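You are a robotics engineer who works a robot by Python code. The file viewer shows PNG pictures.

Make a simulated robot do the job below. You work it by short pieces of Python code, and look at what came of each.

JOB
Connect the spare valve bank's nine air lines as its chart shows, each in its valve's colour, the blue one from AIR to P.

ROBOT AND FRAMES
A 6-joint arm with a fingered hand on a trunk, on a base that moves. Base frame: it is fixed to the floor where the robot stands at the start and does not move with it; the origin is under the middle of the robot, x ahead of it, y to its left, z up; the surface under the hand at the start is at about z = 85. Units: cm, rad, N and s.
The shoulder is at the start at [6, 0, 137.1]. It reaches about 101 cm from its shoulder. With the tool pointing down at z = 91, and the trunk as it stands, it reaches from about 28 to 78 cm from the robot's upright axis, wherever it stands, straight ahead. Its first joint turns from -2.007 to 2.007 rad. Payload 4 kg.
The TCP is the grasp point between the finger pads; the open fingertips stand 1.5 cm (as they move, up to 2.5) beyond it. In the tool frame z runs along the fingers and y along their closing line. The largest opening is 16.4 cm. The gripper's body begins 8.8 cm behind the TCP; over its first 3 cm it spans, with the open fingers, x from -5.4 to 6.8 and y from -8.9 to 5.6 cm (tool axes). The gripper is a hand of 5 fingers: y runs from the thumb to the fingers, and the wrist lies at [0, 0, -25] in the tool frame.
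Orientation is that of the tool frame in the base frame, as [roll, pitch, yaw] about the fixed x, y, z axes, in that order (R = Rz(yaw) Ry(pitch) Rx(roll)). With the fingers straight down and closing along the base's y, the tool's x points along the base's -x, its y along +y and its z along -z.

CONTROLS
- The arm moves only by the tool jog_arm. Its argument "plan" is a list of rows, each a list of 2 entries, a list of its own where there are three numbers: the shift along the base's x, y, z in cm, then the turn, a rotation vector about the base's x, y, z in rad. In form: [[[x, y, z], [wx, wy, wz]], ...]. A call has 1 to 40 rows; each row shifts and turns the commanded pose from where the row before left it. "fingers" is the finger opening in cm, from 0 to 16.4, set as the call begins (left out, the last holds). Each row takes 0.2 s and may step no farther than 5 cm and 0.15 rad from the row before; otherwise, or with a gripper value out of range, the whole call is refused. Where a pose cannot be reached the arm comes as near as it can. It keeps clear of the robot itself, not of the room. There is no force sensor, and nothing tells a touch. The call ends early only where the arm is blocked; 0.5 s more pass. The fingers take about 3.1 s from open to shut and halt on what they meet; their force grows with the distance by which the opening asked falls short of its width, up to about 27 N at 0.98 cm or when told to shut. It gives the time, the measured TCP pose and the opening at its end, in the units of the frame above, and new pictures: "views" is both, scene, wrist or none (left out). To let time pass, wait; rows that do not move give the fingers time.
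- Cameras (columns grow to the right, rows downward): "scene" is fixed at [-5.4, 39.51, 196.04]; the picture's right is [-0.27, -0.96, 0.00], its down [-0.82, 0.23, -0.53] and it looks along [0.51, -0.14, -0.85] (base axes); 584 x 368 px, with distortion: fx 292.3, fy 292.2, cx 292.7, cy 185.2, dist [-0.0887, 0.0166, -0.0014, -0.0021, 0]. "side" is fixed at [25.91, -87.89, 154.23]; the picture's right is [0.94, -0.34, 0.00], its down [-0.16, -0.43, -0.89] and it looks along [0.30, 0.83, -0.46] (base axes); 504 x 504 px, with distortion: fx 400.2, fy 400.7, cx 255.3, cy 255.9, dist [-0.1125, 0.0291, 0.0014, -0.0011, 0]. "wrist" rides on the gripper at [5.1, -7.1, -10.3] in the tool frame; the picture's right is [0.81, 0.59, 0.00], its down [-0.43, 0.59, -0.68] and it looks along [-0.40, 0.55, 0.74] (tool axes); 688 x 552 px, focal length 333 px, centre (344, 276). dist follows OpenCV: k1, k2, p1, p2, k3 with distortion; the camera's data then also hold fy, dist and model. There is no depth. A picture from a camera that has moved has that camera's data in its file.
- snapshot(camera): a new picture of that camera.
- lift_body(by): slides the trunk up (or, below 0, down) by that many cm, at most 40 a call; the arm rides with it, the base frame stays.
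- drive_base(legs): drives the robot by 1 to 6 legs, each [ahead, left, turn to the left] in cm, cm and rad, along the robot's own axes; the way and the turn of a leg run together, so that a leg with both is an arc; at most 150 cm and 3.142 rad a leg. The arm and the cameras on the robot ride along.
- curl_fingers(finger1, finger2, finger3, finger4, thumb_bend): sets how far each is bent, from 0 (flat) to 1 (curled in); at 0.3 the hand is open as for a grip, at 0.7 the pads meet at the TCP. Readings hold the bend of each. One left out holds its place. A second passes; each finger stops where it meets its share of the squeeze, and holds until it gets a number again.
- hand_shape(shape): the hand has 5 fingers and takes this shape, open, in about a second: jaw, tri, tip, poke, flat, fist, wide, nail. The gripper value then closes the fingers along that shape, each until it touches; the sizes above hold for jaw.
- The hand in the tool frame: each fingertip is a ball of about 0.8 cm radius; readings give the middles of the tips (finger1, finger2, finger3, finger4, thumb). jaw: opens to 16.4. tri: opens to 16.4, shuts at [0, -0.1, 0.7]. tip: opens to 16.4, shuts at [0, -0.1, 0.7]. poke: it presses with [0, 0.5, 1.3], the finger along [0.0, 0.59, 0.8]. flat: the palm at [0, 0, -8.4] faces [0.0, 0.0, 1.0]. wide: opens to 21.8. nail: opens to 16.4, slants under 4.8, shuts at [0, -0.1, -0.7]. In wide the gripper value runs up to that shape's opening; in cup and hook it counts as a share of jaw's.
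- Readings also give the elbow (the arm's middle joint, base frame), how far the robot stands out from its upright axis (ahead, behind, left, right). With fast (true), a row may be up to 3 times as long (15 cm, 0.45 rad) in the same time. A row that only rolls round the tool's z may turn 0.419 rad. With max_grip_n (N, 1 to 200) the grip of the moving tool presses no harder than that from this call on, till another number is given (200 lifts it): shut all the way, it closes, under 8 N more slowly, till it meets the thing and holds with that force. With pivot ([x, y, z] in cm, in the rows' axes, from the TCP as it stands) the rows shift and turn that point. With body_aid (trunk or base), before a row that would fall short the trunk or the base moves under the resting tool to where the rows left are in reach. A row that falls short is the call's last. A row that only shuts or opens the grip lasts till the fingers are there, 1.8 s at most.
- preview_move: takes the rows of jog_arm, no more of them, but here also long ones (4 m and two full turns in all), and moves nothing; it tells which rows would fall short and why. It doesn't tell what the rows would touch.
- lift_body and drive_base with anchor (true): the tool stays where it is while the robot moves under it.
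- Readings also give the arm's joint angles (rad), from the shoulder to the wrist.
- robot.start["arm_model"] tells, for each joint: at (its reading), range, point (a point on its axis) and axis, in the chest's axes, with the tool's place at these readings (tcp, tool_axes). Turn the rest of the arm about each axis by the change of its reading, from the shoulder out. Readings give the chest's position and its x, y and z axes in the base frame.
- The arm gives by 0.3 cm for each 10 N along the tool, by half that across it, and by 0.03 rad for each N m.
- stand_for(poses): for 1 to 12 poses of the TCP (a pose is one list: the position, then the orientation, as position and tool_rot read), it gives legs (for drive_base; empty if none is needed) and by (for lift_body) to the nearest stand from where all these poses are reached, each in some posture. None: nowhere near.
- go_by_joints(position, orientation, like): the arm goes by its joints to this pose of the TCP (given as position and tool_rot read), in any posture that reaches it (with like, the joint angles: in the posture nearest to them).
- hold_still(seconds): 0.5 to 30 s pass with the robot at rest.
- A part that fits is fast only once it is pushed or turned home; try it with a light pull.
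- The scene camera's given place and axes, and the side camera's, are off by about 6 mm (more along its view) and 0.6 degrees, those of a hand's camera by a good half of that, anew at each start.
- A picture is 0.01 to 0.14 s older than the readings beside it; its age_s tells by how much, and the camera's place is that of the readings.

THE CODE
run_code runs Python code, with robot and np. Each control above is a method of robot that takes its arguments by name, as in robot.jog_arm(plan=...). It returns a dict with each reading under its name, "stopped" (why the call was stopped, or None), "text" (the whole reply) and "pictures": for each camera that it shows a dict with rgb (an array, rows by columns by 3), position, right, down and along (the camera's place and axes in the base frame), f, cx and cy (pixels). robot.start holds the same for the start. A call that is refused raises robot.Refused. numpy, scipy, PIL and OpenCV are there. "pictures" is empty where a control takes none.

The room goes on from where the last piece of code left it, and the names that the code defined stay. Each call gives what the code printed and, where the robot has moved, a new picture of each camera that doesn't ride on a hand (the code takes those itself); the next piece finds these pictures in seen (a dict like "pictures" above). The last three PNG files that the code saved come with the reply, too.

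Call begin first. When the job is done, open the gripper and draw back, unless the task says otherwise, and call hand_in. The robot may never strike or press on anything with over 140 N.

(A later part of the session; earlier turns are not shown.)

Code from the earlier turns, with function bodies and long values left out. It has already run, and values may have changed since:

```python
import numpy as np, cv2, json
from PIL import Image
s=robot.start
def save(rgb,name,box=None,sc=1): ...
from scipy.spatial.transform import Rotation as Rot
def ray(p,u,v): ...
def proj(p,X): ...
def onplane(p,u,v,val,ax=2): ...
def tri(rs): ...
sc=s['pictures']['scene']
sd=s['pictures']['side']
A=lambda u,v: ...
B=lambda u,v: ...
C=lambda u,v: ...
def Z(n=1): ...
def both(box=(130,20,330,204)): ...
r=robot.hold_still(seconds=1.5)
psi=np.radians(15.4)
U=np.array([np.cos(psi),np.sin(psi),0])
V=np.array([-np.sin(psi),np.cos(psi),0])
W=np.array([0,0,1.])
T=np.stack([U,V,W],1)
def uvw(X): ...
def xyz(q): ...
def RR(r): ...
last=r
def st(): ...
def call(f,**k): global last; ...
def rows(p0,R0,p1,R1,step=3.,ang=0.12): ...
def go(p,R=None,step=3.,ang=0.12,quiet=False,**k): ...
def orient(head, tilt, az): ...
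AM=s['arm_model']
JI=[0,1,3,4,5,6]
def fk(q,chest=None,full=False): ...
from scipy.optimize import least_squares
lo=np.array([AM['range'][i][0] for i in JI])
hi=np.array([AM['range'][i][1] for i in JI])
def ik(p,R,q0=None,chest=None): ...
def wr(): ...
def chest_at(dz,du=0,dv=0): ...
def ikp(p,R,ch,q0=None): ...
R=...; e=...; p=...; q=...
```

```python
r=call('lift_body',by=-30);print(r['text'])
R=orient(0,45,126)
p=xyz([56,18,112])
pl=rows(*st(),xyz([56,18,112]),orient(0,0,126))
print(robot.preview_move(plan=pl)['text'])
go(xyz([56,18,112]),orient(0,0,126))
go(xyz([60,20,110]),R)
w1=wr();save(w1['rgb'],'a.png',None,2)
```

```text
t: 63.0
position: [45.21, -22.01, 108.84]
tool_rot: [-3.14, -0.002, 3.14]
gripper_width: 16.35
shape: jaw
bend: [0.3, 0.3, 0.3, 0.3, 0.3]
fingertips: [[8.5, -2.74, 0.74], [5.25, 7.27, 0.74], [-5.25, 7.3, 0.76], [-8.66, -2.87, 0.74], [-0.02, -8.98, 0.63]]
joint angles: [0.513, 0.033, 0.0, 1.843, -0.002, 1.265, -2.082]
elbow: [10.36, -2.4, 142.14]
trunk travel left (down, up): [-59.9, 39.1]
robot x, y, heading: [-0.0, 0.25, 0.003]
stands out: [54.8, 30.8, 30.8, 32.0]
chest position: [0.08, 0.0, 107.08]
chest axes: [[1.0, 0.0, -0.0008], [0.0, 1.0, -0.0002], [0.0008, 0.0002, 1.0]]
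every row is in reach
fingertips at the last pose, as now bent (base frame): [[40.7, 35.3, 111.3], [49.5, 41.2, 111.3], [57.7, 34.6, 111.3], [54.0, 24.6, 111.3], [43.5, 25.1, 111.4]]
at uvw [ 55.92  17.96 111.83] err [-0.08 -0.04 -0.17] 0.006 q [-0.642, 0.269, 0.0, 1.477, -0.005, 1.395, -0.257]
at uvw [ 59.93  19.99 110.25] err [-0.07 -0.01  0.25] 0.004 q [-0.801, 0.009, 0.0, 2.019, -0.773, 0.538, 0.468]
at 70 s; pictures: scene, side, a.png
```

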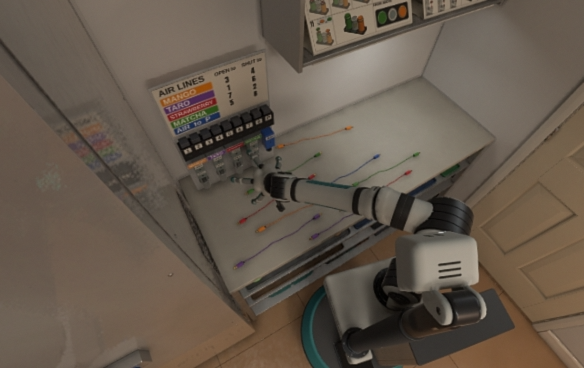

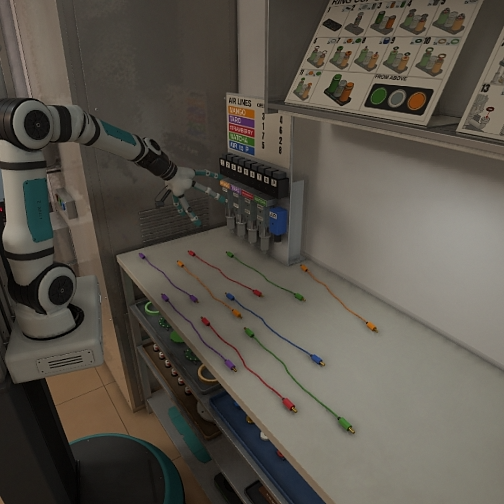

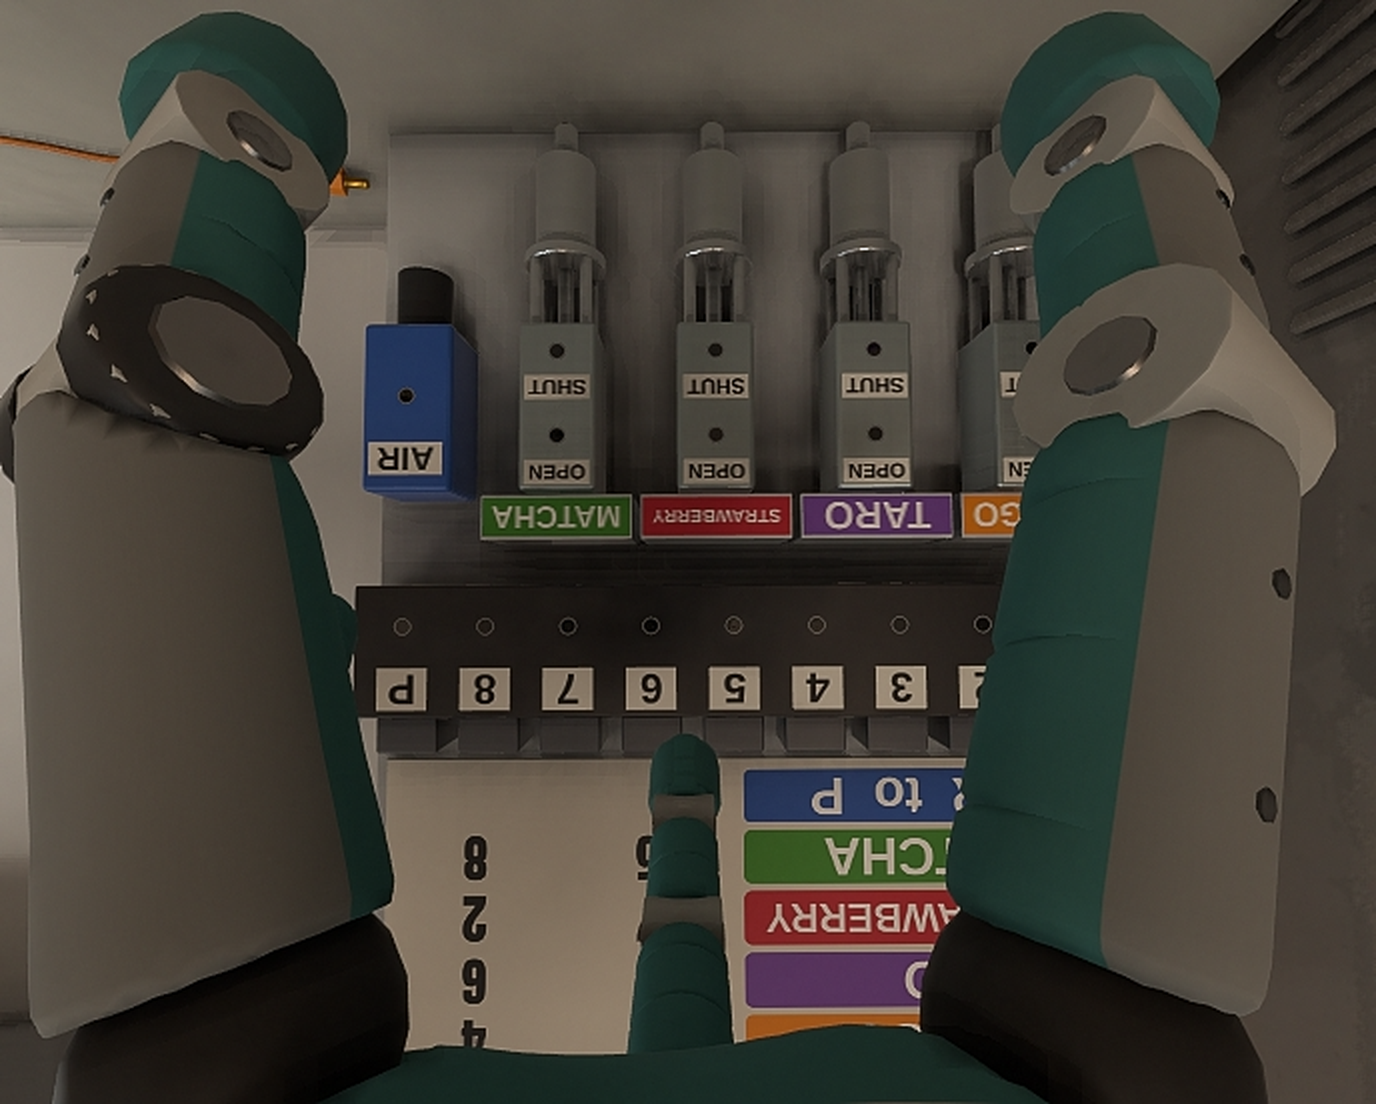

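```python
import pickle
def shot():
    r=robot.snapshot(camera='wrist');p=dict(r['pictures']['wrist'])
    p['P'],p['R']=st()
    return p
r=robot.snapshot(camera='wrist');print([k for k in r.keys()])
call('hand_shape',shape='wide')
views=[]
for (q,hd,tl,az) in [([60,20,110],0,45,126),([63,27,106],0,45,126),([64,12,106],0,45,126),([66,22,114],0,50,126),([62,14,110],20,45,110),([64,26,104],-10,55,145),
                     ([66,18,107],0,55,90),([66,20,109],0,60,50),([66,22,107],0,60,0),([66,26,108],10,55,20),([66,12,108],10,50,20)]:
    p=xyz(q);R=orient(hd,tl,az)
    qq,e=ik(p,R)
    if e>0.1 or qq[5]<0.15: print('skip',q,qq);continue
    go(p,R)
    v=shot();v['q']=last['joint angles'];v['rot']=last['tool_rot'];views.append(v)
n=len(views)
def mosaic(ims,cols,name,sc=1):
    ims=list(ims)
    while len(ims)%cols: ims.append(np.zeros_like(ims[0]))
    save(np.vstack([np.hstack(ims[i:i+cols]) for i in range(0,len(ims),cols)]),name,None,sc)
mosaic([v['rgb'] for v in views],4,'a.png',0.7)
print(np.round(views[0]['position'],4).tolist(),views[0]['right'].tolist())
```

```text
['stopped', 'text', 'taken', 'pictures']
at uvw [ 59.92  20.02 109.99] err [-0.08  0.02 -0.01] 0.004 q [-0.801, 0.014, 0.0, 2.021, -0.78, 0.532, 0.475]
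at uvw [ 63.07  27.19 105.92] err [ 0.07  0.19 -0.08] 0.007 q [-0.895, 0.23, 0.0, 1.866, -0.913, 0.555, 0.672]
at uvw [ 63.86  11.8  106.21] err [-0.14 -0.2   0.21] 0.007 q [-0.585, 0.063, 0.0, 2.072, -0.752, 0.323, 0.321]
at uvw [ 66.37  22.14 113.55] err [ 0.37  0.14 -0.45] 0.010 q [-0.787, 0.134, 0.0, 1.824, -0.829, 0.543, 0.485]
at uvw [ 61.68  13.76 110.09] err [-0.32 -0.24  0.09] 0.013 q [-0.497, -0.044, 0.0, 2.087, 0.291, 0.314, -0.712]
skip [64, 26, 104] [-0.95  0.31  0.    1.91  1.79 -0.69 -2.22]
skip [66, 18, 107] [-0.72  0.14  0.    2.04  1.7  -0.37 -1.43]
skip [66, 20, 109] [-0.78  0.14  0.    2.04  1.51 -0.43 -0.54]
skip [66, 22, 107] [-0.81  0.19  0.    2.03  1.46 -0.47  0.42]
skip [66, 26, 108] [-0.81  0.19  0.    1.95  1.8  -0.3  -0.37]
at uvw [ 66.01  12.08 108.02] err [0.01 0.08 0.02] 0.006 q [-0.506, 0.061, 0.0, 2.063, -0.293, 0.15, 1.555]
[39.52, 31.72, 111.15] [-0.2642, 0.9644, 0.0025]
at 80 s; pictures: scene, side, a.png
```

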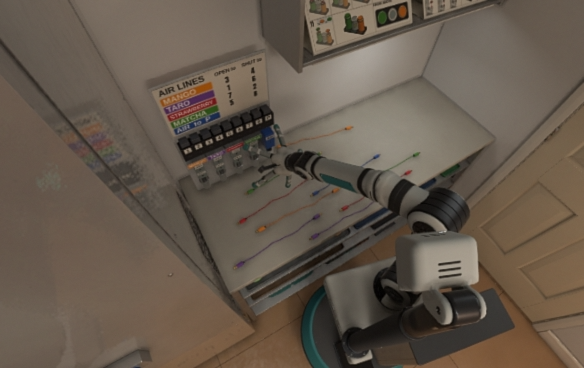

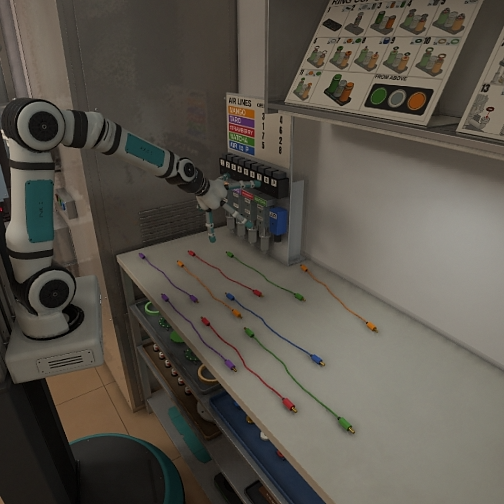

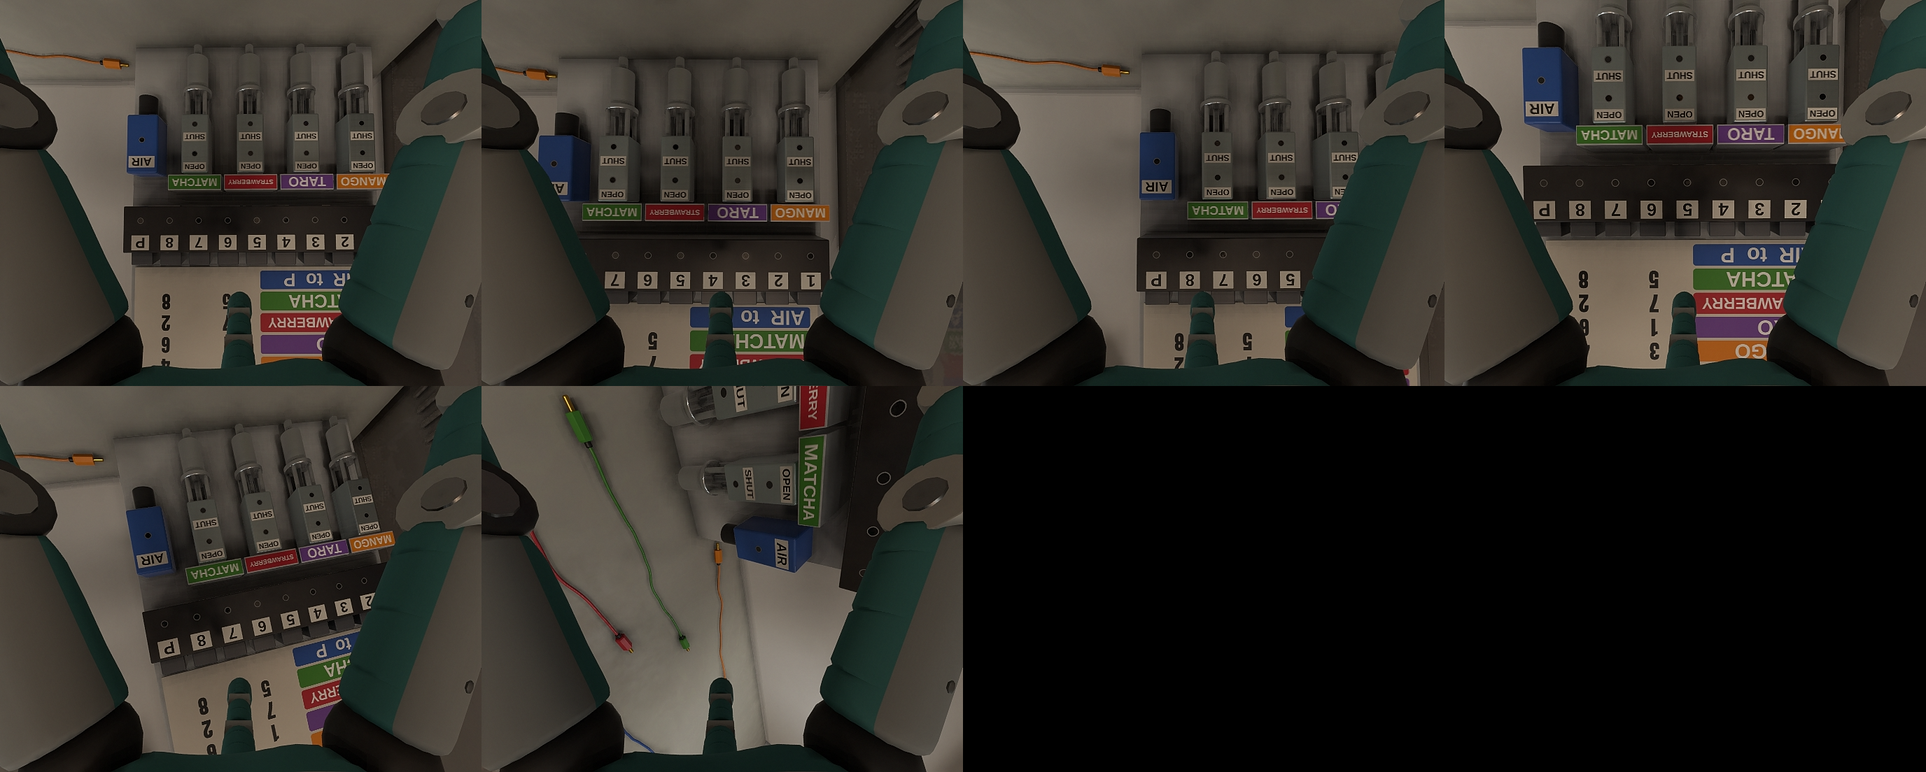

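```python
r=call('hold_still',seconds=0.5);print(uvw(r['position']),r['tool_rot'])
go(xyz([60,16,116]),orient(10,40,20))
r=call('lift_body',by=-10);print(r['position'],r['chest position'])
def shot():
    r=call('hold_still',seconds=0.5)
    p=dict(robot.snapshot(camera='wrist')['pictures']['wrist'])
    p['P'],p['R']=st();p['q']=last['joint angles'];p['tips']=np.array(last['fingertips']);p['bend']=last['bend']
    return p
for (q,hd,tl,az) in [([66,18,110],0,55,0),([66,26,114],0,55,10),([66,24,112],0,55,50),([66,18,107],0,55,90),([64,26,104],-10,55,145),([63,18,108],0,50,175),([63,18,108],0,50,126)]:
    p=xyz(q);R=orient(hd,tl,az)
    qq,e=ik(p,R)
    if e>0.1 or qq[5]<0.1: print('skip',q,qq);continue
    go(p,R)
    v=shot();views.append(v);print('    settled',uvw(v['P']-p))
mosaic([v['rgb'] for v in views[6:]],4,'a.png',0.7)
go(xyz([60,20,104]),orient(0,10,126))
go(xyz([63,22,93]),orient(0,10,126))
pv=shot();save(pv['rgb'],'b.png',None,2)
```

```text
[ 66.04  12.1  108.05] [2.758, -0.807, 0.958]
at uvw [ 59.97  15.89 116.2 ] err [-0.03 -0.11  0.2 ] 0.005 q [-0.63, -0.08, 0.0, 1.927, -0.202, 0.616, 1.532]
[53.66, 31.38, 106.1] [-0.06, 0.13, 97.07]
at uvw [ 65.98  18.09 110.01] err [-0.02  0.09  0.01] 0.004 q [-0.726, 0.014, 0.0, 1.85, -0.819, 0.518, 2.597]
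    settled [-0.03  0.08  0.  ]
at uvw [ 65.94  26.07 113.89] err [-0.06  0.07 -0.11] 0.005 q [-0.876, 0.106, 0.0, 1.648, -0.819, 0.693, 2.461]
    settled [-0.1   0.12 -0.11]
at uvw [ 66.03  23.66 111.87] err [ 0.03 -0.34 -0.13] 0.004 q [-0.834, 0.082, 0.0, 1.724, -0.841, 0.635, 1.78]
    settled [ 0.05 -0.33 -0.12]
at uvw [ 66.1   18.   107.18] err [0.1  0.   0.18] 0.003 q [-0.724, 0.031, 0.0, 1.902, -0.918, 0.468, 1.14]
    settled [0.08 0.04 0.14]
at uvw [ 64.07  26.05 104.16] err [0.07 0.05 0.16] 0.003 q [-0.955, 0.187, 0.0, 1.794, -1.11, 0.768, 0.593]
    settled [0.08 0.06 0.13]
at uvw [ 62.85  18.1  108.07] err [-0.15  0.1   0.07] 0.005 q [-0.745, -0.03, 0.0, 1.902, -0.709, 0.569, -0.539]
    settled [-0.14  0.08  0.09]
at uvw [ 63.18  17.93 107.92] err [ 0.18 -0.07 -0.08] 0.005 q [-0.74, -0.026, 0.0, 1.906, -0.709, 0.559, 0.318]
    settled [ 0.16 -0.07 -0.08]
at uvw [ 59.74  20.01 103.92] err [-0.26  0.01 -0.08] 0.005 q [-0.677, 0.274, 0.0, 1.424, -0.068, 1.283, -0.209]
at uvw [62.93 22.01 93.08] err [-0.07  0.01  0.08] 0.008 q [-0.689, 0.431, 0.0, 1.48, -0.087, 1.07, -0.176]
at 102 s; pictures: scene, side, a.png, b.png
```

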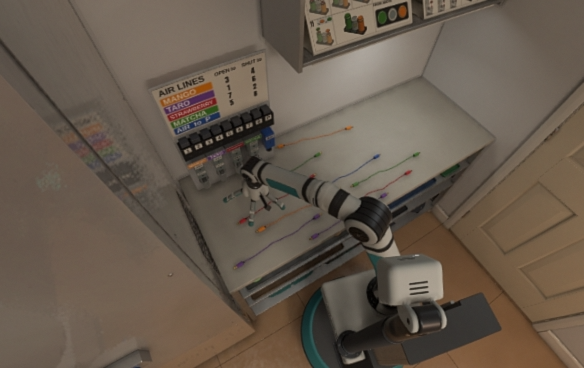

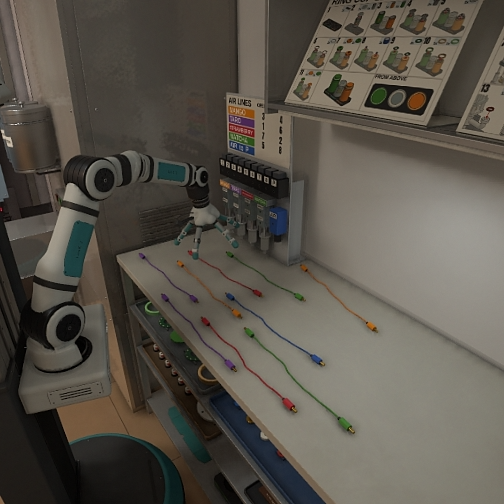

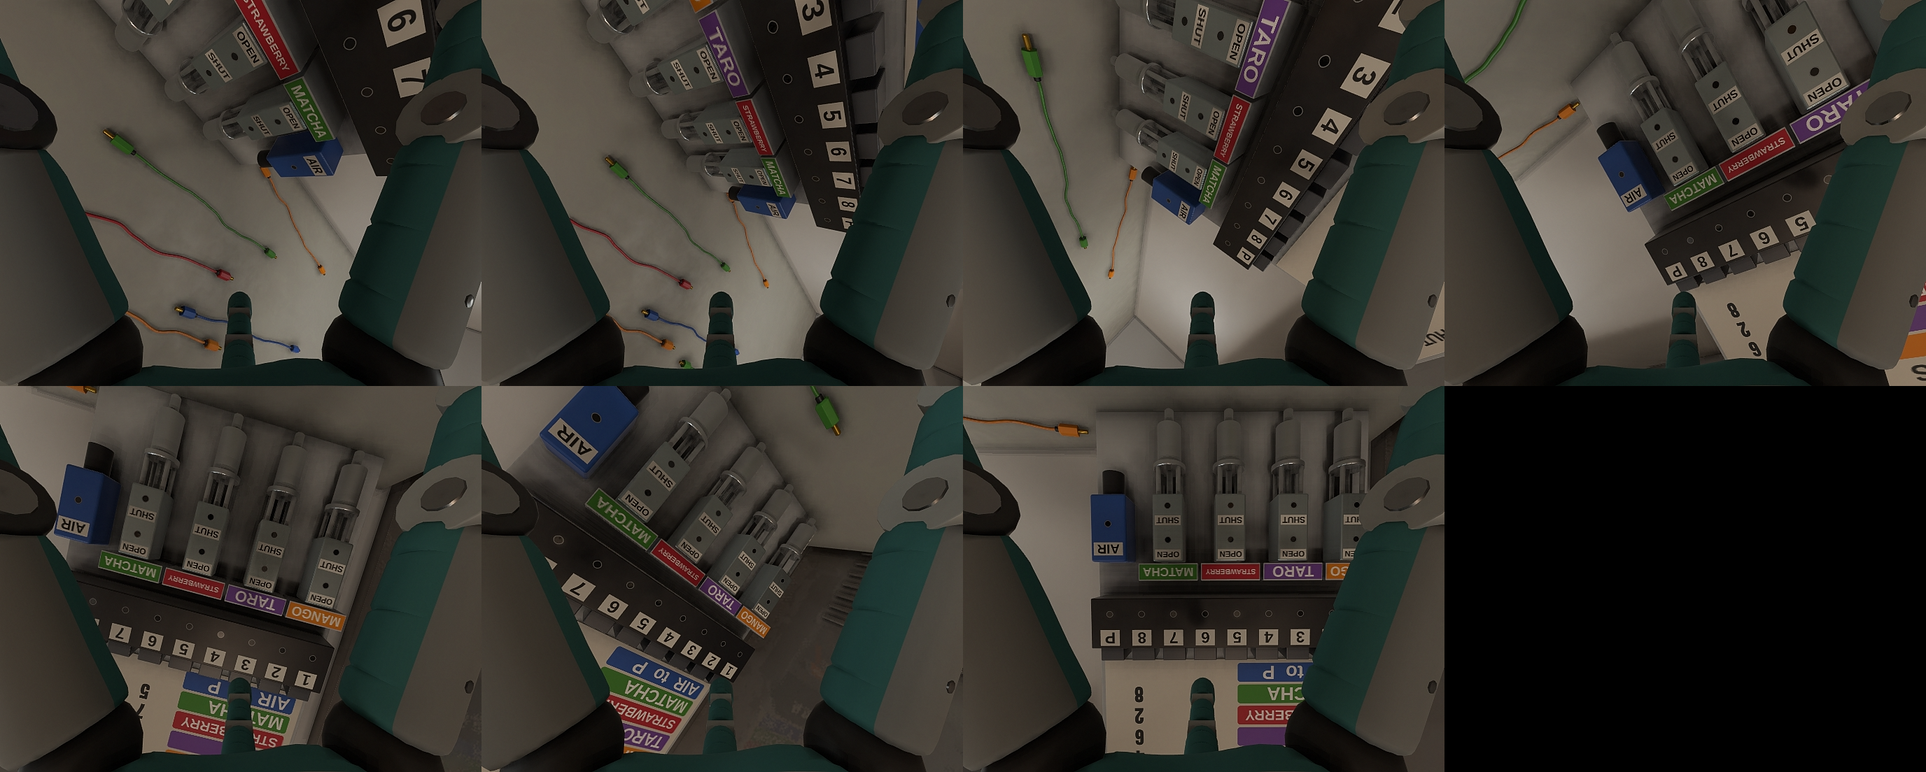

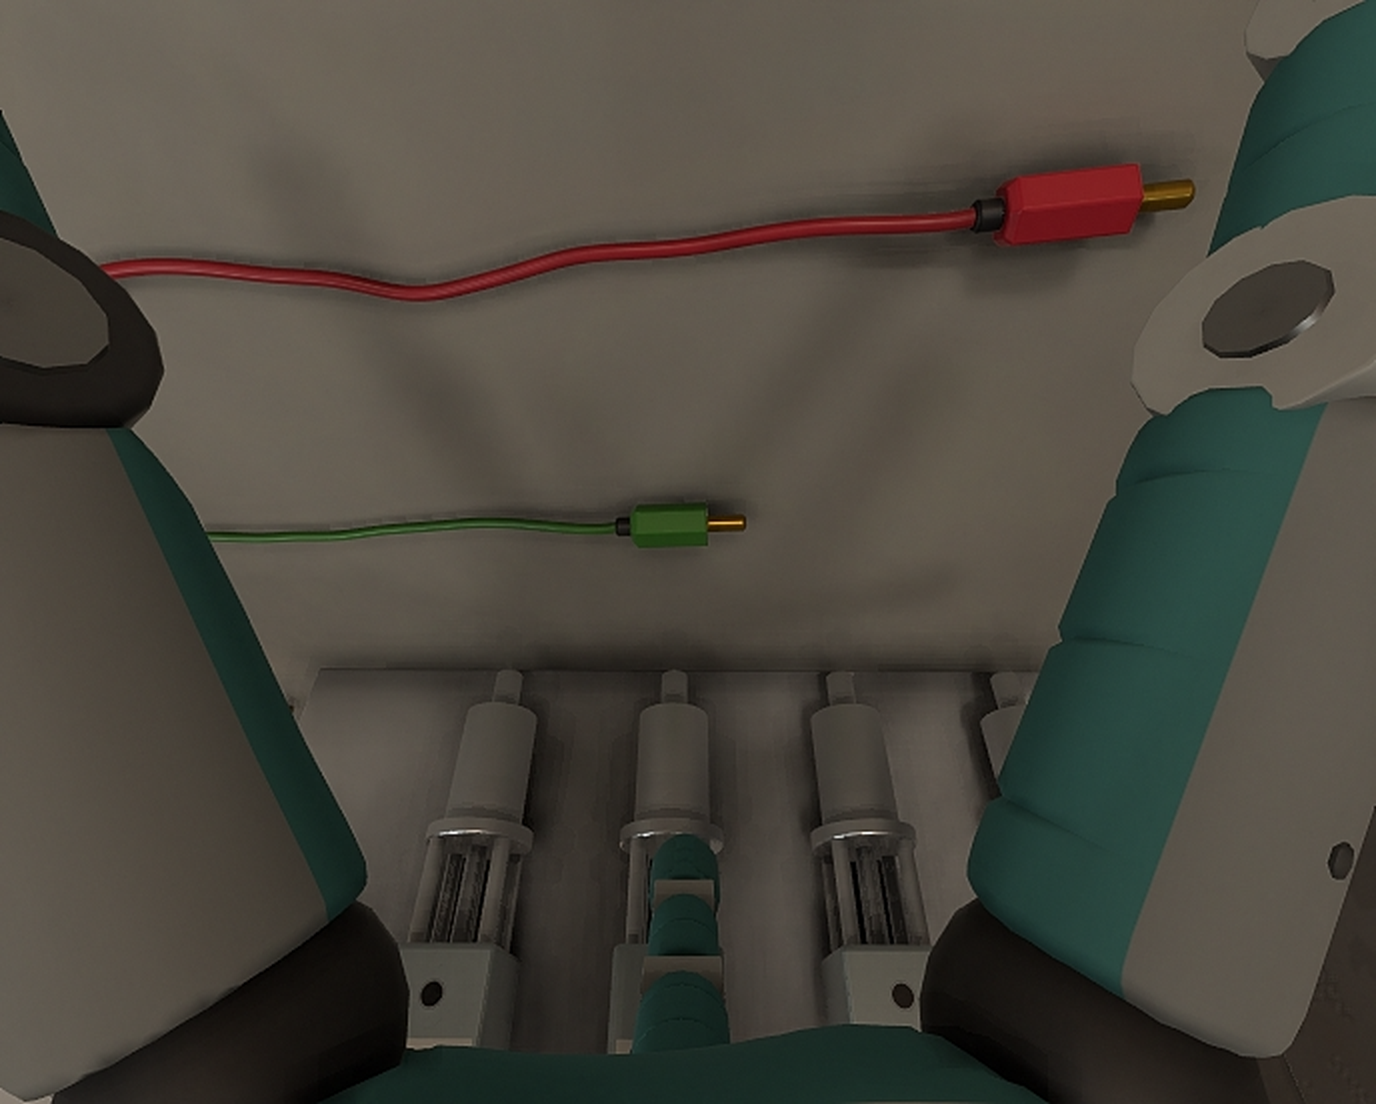

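```python
names=['P','8','7','6','5','4','3','2','1','AIR','gO','gS','rO','rS','pO','pS','oO','oS']
v0=views[0]
px0={'P':(402,626),'8':(485,626),'7':(568,626),'6':(651,625),'5':(734,625),'4':(817,625),'3':(900,624),'2':(983,624),'AIR':(406,395),'gO':(556,435),'gS':(557,350),'rO':(715,434),'rS':(715,350),'pO':(875,433),'pS':(874,349)}
H={k:uvw(onplane({**w1,'position':uvw(w1['position']),'right':uvw(w1['right']),'down':uvw(w1['down']),'along':uvw(w1['along'])},a/2-.25,b/2-.25,78.8,0)@T.T) for k,(a,b) in px0.items()}
H['1']=2*H['2']-H['3'];H['oO']=2*H['pO']-H['rO'];H['oS']=2*H['pS']-H['rS']
for k in names: print(k,H[k])
CAL=np.zeros(7)
def cal(v,c=None):
    c=CAL if c is None else c
    M=np.stack([v['right'],v['down'],v['along']],1)
    uu,_,vt=np.linalg.svd(M);M=uu@vt
    M2=M@Rot.from_rotvec(c[:3]).as_matrix()
    o=dict(v);o.update(position=v['position']+M@c[3:6],right=M2[:,0],down=M2[:,1],along=M2[:,2],f=v['f']*(1+c[6]))
    return o
def rect(v,c,half=(2,2),res=0.04,e1=None,e2=None):
    e1=-V if e1 is None else e1;e2=-W if e2 is None else e2
    a=np.arange(-round(half[0]/res),round(half[0]/res)+1)*res;b=np.arange(-round(half[1]/res),round(half[1]/res)+1)*res
    X=c+a[None,:,None]*e1+b[:,None,None]*e2
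    uv=proj(v,X.reshape(-1,3)).reshape(len(b),len(a),2).astype(np.float32)
    return cv2.remap(np.ascontiguousarray(v['rgb']),uv[...,0],uv[...,1],cv2.INTER_CUBIC)
mosaic([rect(v,xyz([78.8,22,109]),(20,11),0.08) for v in views],4,'a.png',1)
```

```text
P [ 78.8    6.19 113.59]
8 [ 78.8   10.21 113.6 ]
7 [ 78.8   14.22 113.61]
6 [ 78.8   18.24 113.57]
5 [ 78.8   22.26 113.58]
4 [ 78.8   26.27 113.59]
3 [ 78.8   30.29 113.55]
2 [ 78.8   34.3  113.56]
1 [ 78.8   38.32 113.57]
AIR [ 78.8    6.2  102.28]
gO [ 78.8   13.58 104.28]
gS [ 78.8   13.61 100.05]
rO [ 78.8   21.38 104.25]
rS [ 78.8   21.39 100.07]
pO [ 78.8   29.22 104.22]
pS [ 78.8   29.23 100.04]
oO [ 78.8   37.06 104.19]
oS [ 78.8   37.06 100.01]
at 102 s; pictures: none, as the robot has not moved
```

View /workdir/runs/start0/a.png

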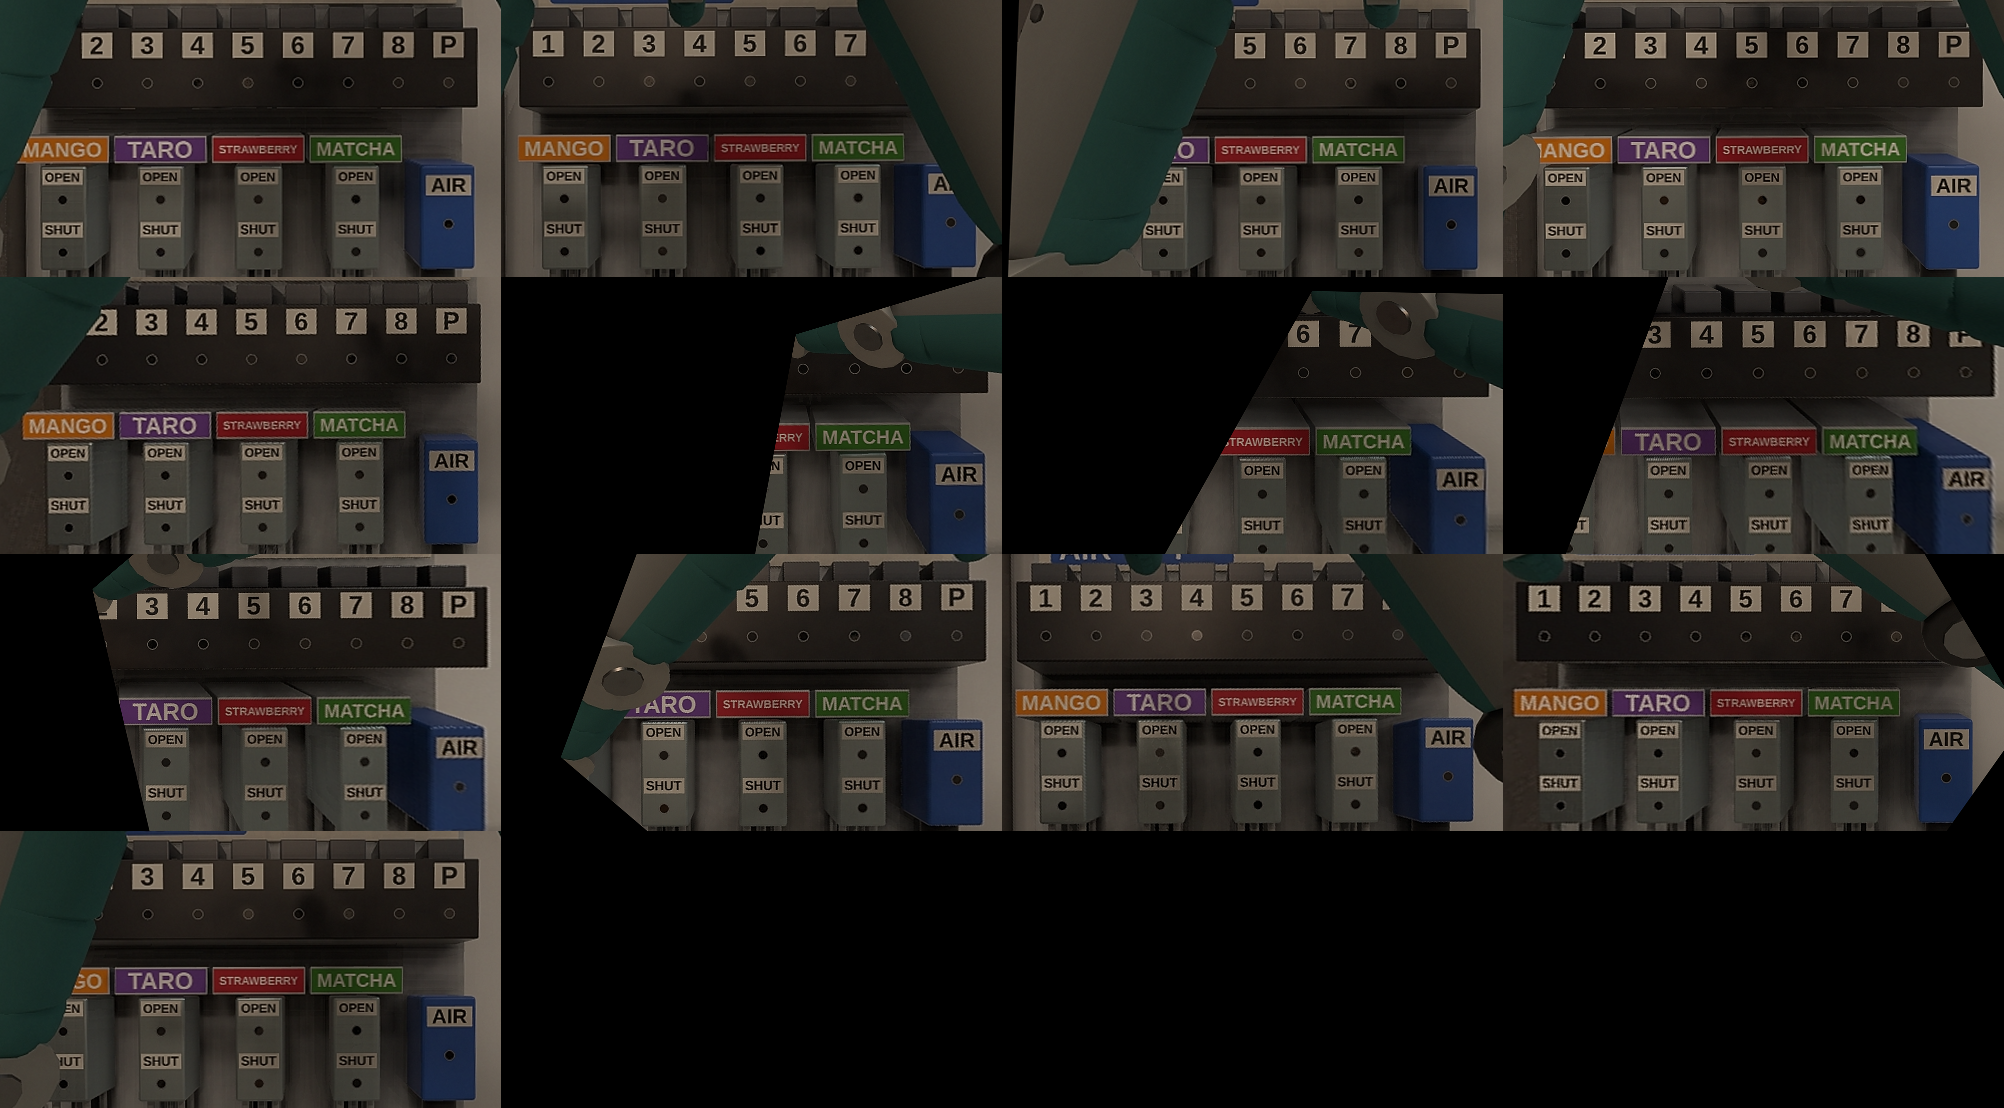

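```python
res=0.03
def templ(kind,res=res,half=0.62):
    n=round(half/res);y,x=np.mgrid[-n:n+1,-n:n+1]*res;rr=np.hypot(x,y)
    if kind=='ring': t=np.exp(-((rr-0.39)/0.07)**2)
    else: t=1/(1+np.exp(-(rr-0.35)/0.035))+0.15*np.exp(-((rr-0.40)/0.06)**2)
    return t.astype(np.float32)
def subpix(m):
    i,j=np.unravel_index(np.argmax(m),m.shape);di=dj=0
    if 0<i<m.shape[0]-1: di=0.5*(m[i-1,j]-m[i+1,j])/(m[i-1,j]-2*m[i,j]+m[i+1,j])
    if 0<j<m.shape[1]-1: dj=0.5*(m[i,j-1]-m[i,j+1])/(m[i,j-1]-2*m[i,j]+m[i,j+1])
    return i+di,j+dj,m[i,j]
def findhole(v,k,srch=0.7):
    c=xyz(H[k]);uv=proj(v,c)[0]
    if (c-v['position'])@v['along']<3 or not(8<uv[0]<680 and 8<uv[1]<544): return None
    im=rect(v,c,(srch+.62,srch+.62),res).astype(np.float32)
    g=im[...,2] if k=='AIR' else im.mean(2)
    m=cv2.matchTemplate(g,templ('ring' if len(k)==1 else 'disc'),cv2.TM_CCOEFF_NORMED)
    i,j,sc_=subpix(m)
    X=c-V*(j-(m.shape[1]-1)/2)*res-W*(i-(m.shape[0]-1)/2)*res
    return proj(v,X)[0],sc_,X
for k in H: H[k][0]=78.1
def collect(srch,thr=0.6):
    obs=[]
    for i,v in enumerate(views):
        vc=cal(v)
        for k in names:
            o=findhole(vc,k,srch)
            if o and o[1]>(thr if len(k)==1 else 0.78): obs.append((i,k,o[0],o[1]))
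    return obs
def bundle(obs,pn=0.03,an=0.0007):
    nv=len(views)
    def f(x):
        c=x[:7];Hs=x[7:7+54].reshape(18,3);d=x[61:].reshape(nv,6);out=[]
        vs=[cal(views[i],c+np.r_[d[i],0]) for i in range(nv)]
        for i,k,uv,_ in obs: out.append((proj(vs[i],xyz(Hs[names.index(k)]))[0]-uv)/0.25)
        return np.r_[np.concatenate(out),(d[:,:3]/an).ravel(),(d[:,3:]/pn).ravel(),c[:3]/0.01,c[3:6]/0.5,c[6]/0.01]
    x0=np.r_[CAL,np.array([H[k] for k in names]).ravel(),np.zeros(nv*6)]
    o=least_squares(f,x0,loss='soft_l1',x_scale='jac',max_nfev=30)
    return o
for srch in (0.8,0.3):
    obs=collect(srch);o=bundle(obs)
    CAL=o.x[:7].copy()
    for i,k in enumerate(names): H[k]=o.x[7+3*i:10+3*i].copy()
    e=o.fun[:2*len(obs)]*0.25
    print(len(obs),'rms',np.sqrt((e**2).mean()),np.median(abs(e)),np.round(CAL,4).tolist())
for k in names: print(k,H[k],sum(1 for a in obs if a[1]==k))
print(np.round(o.x[61:].reshape(-1,6)*[1000,1000,1000,1,1,1],2))
```

```text
177 rms 0.07167125778567572 0.03494489488710428 [0.0056, 0.0003, 0.0026, 0.2035, -0.0041, -0.4614, -0.0012]
181 rms 0.07072213085788509 0.03643683136479581 [0.0049, -0.0032, 0.0062, 0.2518, -0.6982, 0.3111, -0.0002]
P [ 78.9    6.3  112.59] 10
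8 [ 78.91  10.3  112.6 ] 12
7 [ 78.92  14.29 112.62] 13
6 [ 78.93  18.29 112.63] 13
5 [ 78.95  22.28 112.64] 11
4 [ 78.95  26.28 112.65] 9
3 [ 78.96  30.27 112.67] 8
2 [ 78.99  34.27 112.68] 5
1 [ 79.01  38.28 112.7 ] 3
AIR [ 78.89   6.36 101.31] 13
gO [ 78.92  13.73 103.33] 13
gS [78.92 13.74 99.14] 13
rO [ 78.94  21.51 103.35] 12
rS [78.94 21.52 99.16] 12
pO [ 78.96  29.3  103.38] 11
pS [78.96 29.31 99.19] 11
oO [ 79.01  37.1  103.39] 6
oS [79.01 37.11 99.2 ] 6
[[-0.71 -0.46 -0.48 -0.03  0.04  0.01]
 [ 0.08  0.11  0.19  0.02 -0.    0.08]
 [-0.42  0.62  0.    0.03  0.05 -0.03]
 [-0.12 -0.32  0.07 -0.01 -0.    0.1 ]
 [ 0.4   0.12  0.57  0.02 -0.08 -0.01]
 [ 0.94  0.05  0.26  0.03 -0.07  0.08]
 [-0.31  0.42 -0.15  0.02 -0.    0.06]
 [-0.04  0.1  -0.16 -0.01 -0.01 -0.04]
 [ 0.03 -0.32  0.14 -0.03  0.06 -0.08]
 [ 0.36 -0.09 -0.72 -0.02 -0.14  0.11]
 [ 0.33 -0.69  0.66 -0.02 -0.01 -0.07]
 [ 0.01  0.14 -0.48  0.01  0.02 -0.07]
 [-0.36  0.2   0.06  0.01  0.04 -0.02]]
at 102 s; pictures: none, as the robot has not moved
```

```python
views.append(pv)
def goq(q,hd,tl,az,**k):
    p=xyz(q);R=orient(hd,tl,az);qq,e=ik(p,R)
    if e>0.1 or qq[5]<0.1: print('skip',q,qq,e);return None
    return go(p,R,**k)
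for a in [([62,20,100],0,10,126),([64,18,104],0,20,126),([62,24,102],40,40,110),([64,16,108],25,55,126),([64,16,112],0,70,100),([64,16,112],0,75,20),([64,16,108],-30,55,126),([62,20,104],-45,45,150),([62,20,104],0,30,126)]:
    if goq(*a): views.append(shot())
def bundle(obs,pn=0.04,an=0.0006):
    nv=len(views)
    I=np.array([a[0] for a in obs]);K=np.array([names.index(a[1]) for a in obs]);UV=np.array([a[2] for a in obs])
    def f(x):
        c=x[:7];Hs=xyz(x[7:61].reshape(18,3));d=x[61:].reshape(nv,6);out=np.zeros_like(UV)
        for i in range(nv):
            m=I==i
            if m.any(): out[m]=proj(cal(views[i],c+np.r_[d[i],0]),Hs[K[m]])-UV[m]
        return np.r_[out.ravel()/0.1,(d[:,:3]/an).ravel(),(d[:,3:]/pn).ravel(),c[:3]/0.01,c[3:6]/0.4,c[6]/0.01]
    x0=np.r_[CAL,np.array([H[k] for k in names]).ravel(),np.zeros(nv*6)]
    o=least_squares(f,x0,method='lm')
    return o
for srch in (1.0,0.3):
    obs=collect(srch)
    for it in range(3):
        o=bundle(obs);e=np.hypot(*(o.fun[:2*len(obs)]*0.1).reshape(-1,2).T)
        CAL=o.x[:7].copy()
        for i,k in enumerate(names): H[k]=o.x[7+3*i:10+3*i].copy()
        print(len(obs),'rms',np.sqrt((e**2).mean()),np.round(CAL,4).tolist())
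        obs=[a for a,b in zip(obs,e) if b<max(0.35,e.max()*0.3)]
print('sd',np.round(np.sqrt(np.diag(np.linalg.inv(o.jac.T@o.jac)))[:10],4).tolist())
for k in names: print(k,H[k],sum(1 for a in obs if a[1]==k))
print(np.round(o.x[61:].reshape(-1,6)*[1000,1000,1000,1,1,1],2))
```

```text
at uvw [62.   20.   99.99] err [-0.    0.   -0.01] 0.009 q [-0.658, 0.346, 0.0, 1.429, -0.065, 1.206, -0.216]
at uvw [ 63.96  18.05 104.04] err [-0.04  0.05  0.04] 0.007 q [-0.646, 0.253, 0.0, 1.48, -0.145, 1.087, -0.208]
at uvw [ 62.23  23.98 101.86] err [ 0.23 -0.02 -0.14] 0.007 q [-0.6, 0.096, 0.0, 1.843, 0.438, 0.574, -1.005]
at uvw [ 63.88  15.97 108.03] err [-0.12 -0.03  0.03] 0.008 q [-0.483, -0.073, 0.0, 1.991, 0.602, 0.335, -1.337]
skip [64, 16, 112] [-0.73 -0.11  0.    2.08  1.55 -0.43 -1.55] 5.708359483209773e-14
skip [64, 16, 112] [-0.74 -0.11  0.    2.13  1.26 -0.48  0.13] 3.632007661322563e-14
skip [64, 16, 108] [-0.87  0.16  0.    1.73  2.1  -1.03 -2.17] 1.7293541232020825e-14
at uvw [ 62.07  20.07 103.97] err [ 0.07  0.07 -0.03] 0.006 q [-0.93, 0.337, 0.0, 1.513, -0.824, 1.288, 0.642]
at uvw [ 62.    20.06 103.96] err [ 0.    0.06 -0.04] 0.008 q [-0.724, 0.134, 0.0, 1.674, -0.286, 0.881, -0.04]
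251 rms 0.05439453357304247 [0.0056, -0.0015, 0.0045, 0.2338, -0.5139, 0.1197, 0.0005]
251 rms 0.05439454168064931 [0.0056, -0.0015, 0.0045, 0.2338, -0.5139, 0.1197, 0.0005]
251 rms 0.05439454163896705 [0.0056, -0.0015, 0.0045, 0.2338, -0.5139, 0.1197, 0.0005]
251 rms 0.05461210620890946 [0.0056, -0.0016, 0.0045, 0.2343, -0.5148, 0.1197, 0.0005]
251 rms 0.054612104234376284 [0.0056, -0.0016, 0.0045, 0.2343, -0.5148, 0.1197, 0.0005]
251 rms 0.05461210702523404 [0.0056, -0.0016, 0.0045, 0.2343, -0.5148, 0.1197, 0.0005]
sd [0.0003, 0.0005, 0.0006, 0.0164, 0.0237, 0.0352, 0.0006, 0.0388, 0.0251, 0.0264]
P [ 78.69   6.35 112.77] 11
8 [ 78.69  10.35 112.77] 16
7 [ 78.69  14.34 112.78] 17
6 [ 78.7   18.32 112.79] 15
5 [ 78.72  22.31 112.79] 16
4 [ 78.72  26.3  112.8 ] 12
3 [ 78.73  30.29 112.81] 11
2 [ 78.75  34.28 112.82] 8
1 [ 78.75  38.28 112.82] 5
AIR [ 78.68   6.39 101.5 ] 17
gO [ 78.7   13.75 103.51] 18
gS [78.7  13.76 99.32] 19
rO [ 78.71  21.53 103.52] 17
rS [78.71 21.53 99.33] 18
pO [ 78.72  29.3  103.53] 15
pS [78.72 29.31 99.34] 17
oO [ 78.75  37.09 103.54] 9
oS [78.76 37.1  99.35] 10
[[-0.51 -0.52 -0.68 -0.04  0.04  0.  ]
 [ 0.21 -0.68  0.27  0.02 -0.01  0.05]
 [-0.36  0.43 -0.22  0.04  0.06 -0.05]
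 [-0.14 -0.62  0.15  0.   -0.01  0.1 ]
 [ 0.49  0.83  1.78  0.09 -0.1  -0.09]
 [ 0.96 -0.2   0.18  0.03 -0.11  0.06]
 [-0.75  0.46 -0.41  0.02 -0.02  0.06]
 [-0.52  0.09 -0.09 -0.03 -0.02 -0.05]
 [ 0.46  0.    0.28 -0.05  0.08 -0.09]
 [ 0.42  0.33 -0.89 -0.02 -0.11  0.12]
 [ 0.18 -0.97  1.   -0.07  0.   -0.08]
 [-0.03 -0.09 -0.33  0.02  0.04 -0.07]
 [-0.34  0.06  0.12  0.01  0.05 -0.03]
 [-0.03  0.13  0.56 -0.03 -0.01 -0.02]
 [ 0.38 -0.56 -0.28 -0.06 -0.04  0.06]
 [-0.34 -0.13 -0.67 -0.03  0.06  0.07]
 [ 0.34  0.03 -0.71 -0.    0.01  0.04]
 [-0.5   0.47 -0.38  0.01  0.08 -0.06]
 [ 0.35  0.41 -0.23  0.06 -0.04  0.11]
 [-0.24  0.52  0.57  0.04  0.03 -0.12]]
at 114 s; pictures: scene, side
```

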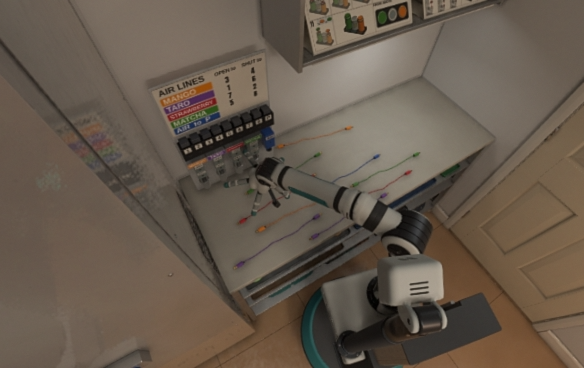

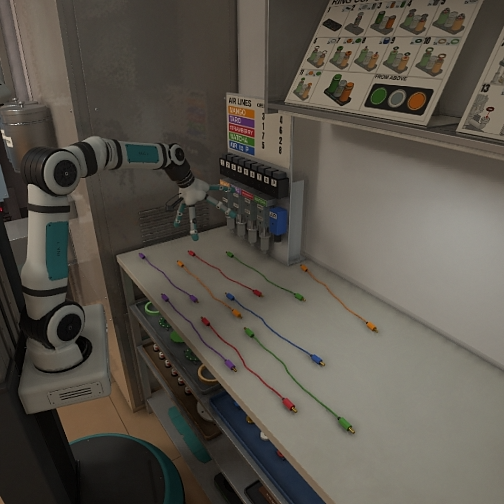

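```python
pviews=[]
def lookat(q,hd,tl,az,d=4):
    R=orient(hd,tl,az); p=xyz(q)-R[:,2]*d
    tips=p+np.array(last['fingertips'])@R.T
    p[2]+=max(0,88.5-tips[:,2].min())
    return goq(uvw(p),hd,tl,az)
goq([60,28,96],0,0,126)
for a in [(0,0,126),(0,0,70),(0,0,10),(0,15,-30),(0,0,170)]:
    if lookat([60,29,85.7],*a): pviews.append(shot())
ims=[]
for v in pviews:
    c=proj(cal(v),xyz([59.8,31.3,85.7]))[0].astype(int)
    im=np.array(Image.fromarray(v['rgb']).crop((c[0]-70,c[1]-70,c[0]+70,c[1]+70)).resize((700,700),Image.BICUBIC));ims.append(im);print(c)
mosaic(ims,3,'a.png')
```

```text
at uvw [60.11 28.12 96.02] err [0.11 0.12 0.02] 0.009 q [-0.77, 0.532, 0.0, 1.243, -0.007, 1.367, -0.12]
at uvw [59.78 29.05 89.73] err [-0.22  0.05  0.03] 0.007 q [-0.782, 0.572, 0.0, 1.339, 0.002, 1.222, -0.12]
at uvw [60.03 28.92 89.67] err [ 0.03 -0.08 -0.03] 0.004 q [-0.78, 0.576, 0.0, 1.333, 0.0, 1.23, 0.864]
at uvw [60.03 28.95 89.64] err [ 0.03 -0.05 -0.06] 0.006 q [-0.782, 0.572, 0.0, 1.34, 0.0, 1.22, 1.911]
at uvw [58.72 29.1  90.21] err [-0.25  0.1   0.03] 0.008 q [-0.846, 0.391, 0.0, 1.62, -0.171, 0.909, 2.763]
skip [60.  29.  89.7] [-0.88  0.54  0.    1.42  2.86 -1.15  2.47] 7.79230728995735
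[386 218]
[367 185]
[312 184]
[298 201]
at 125 s; pictures: scene, side
```

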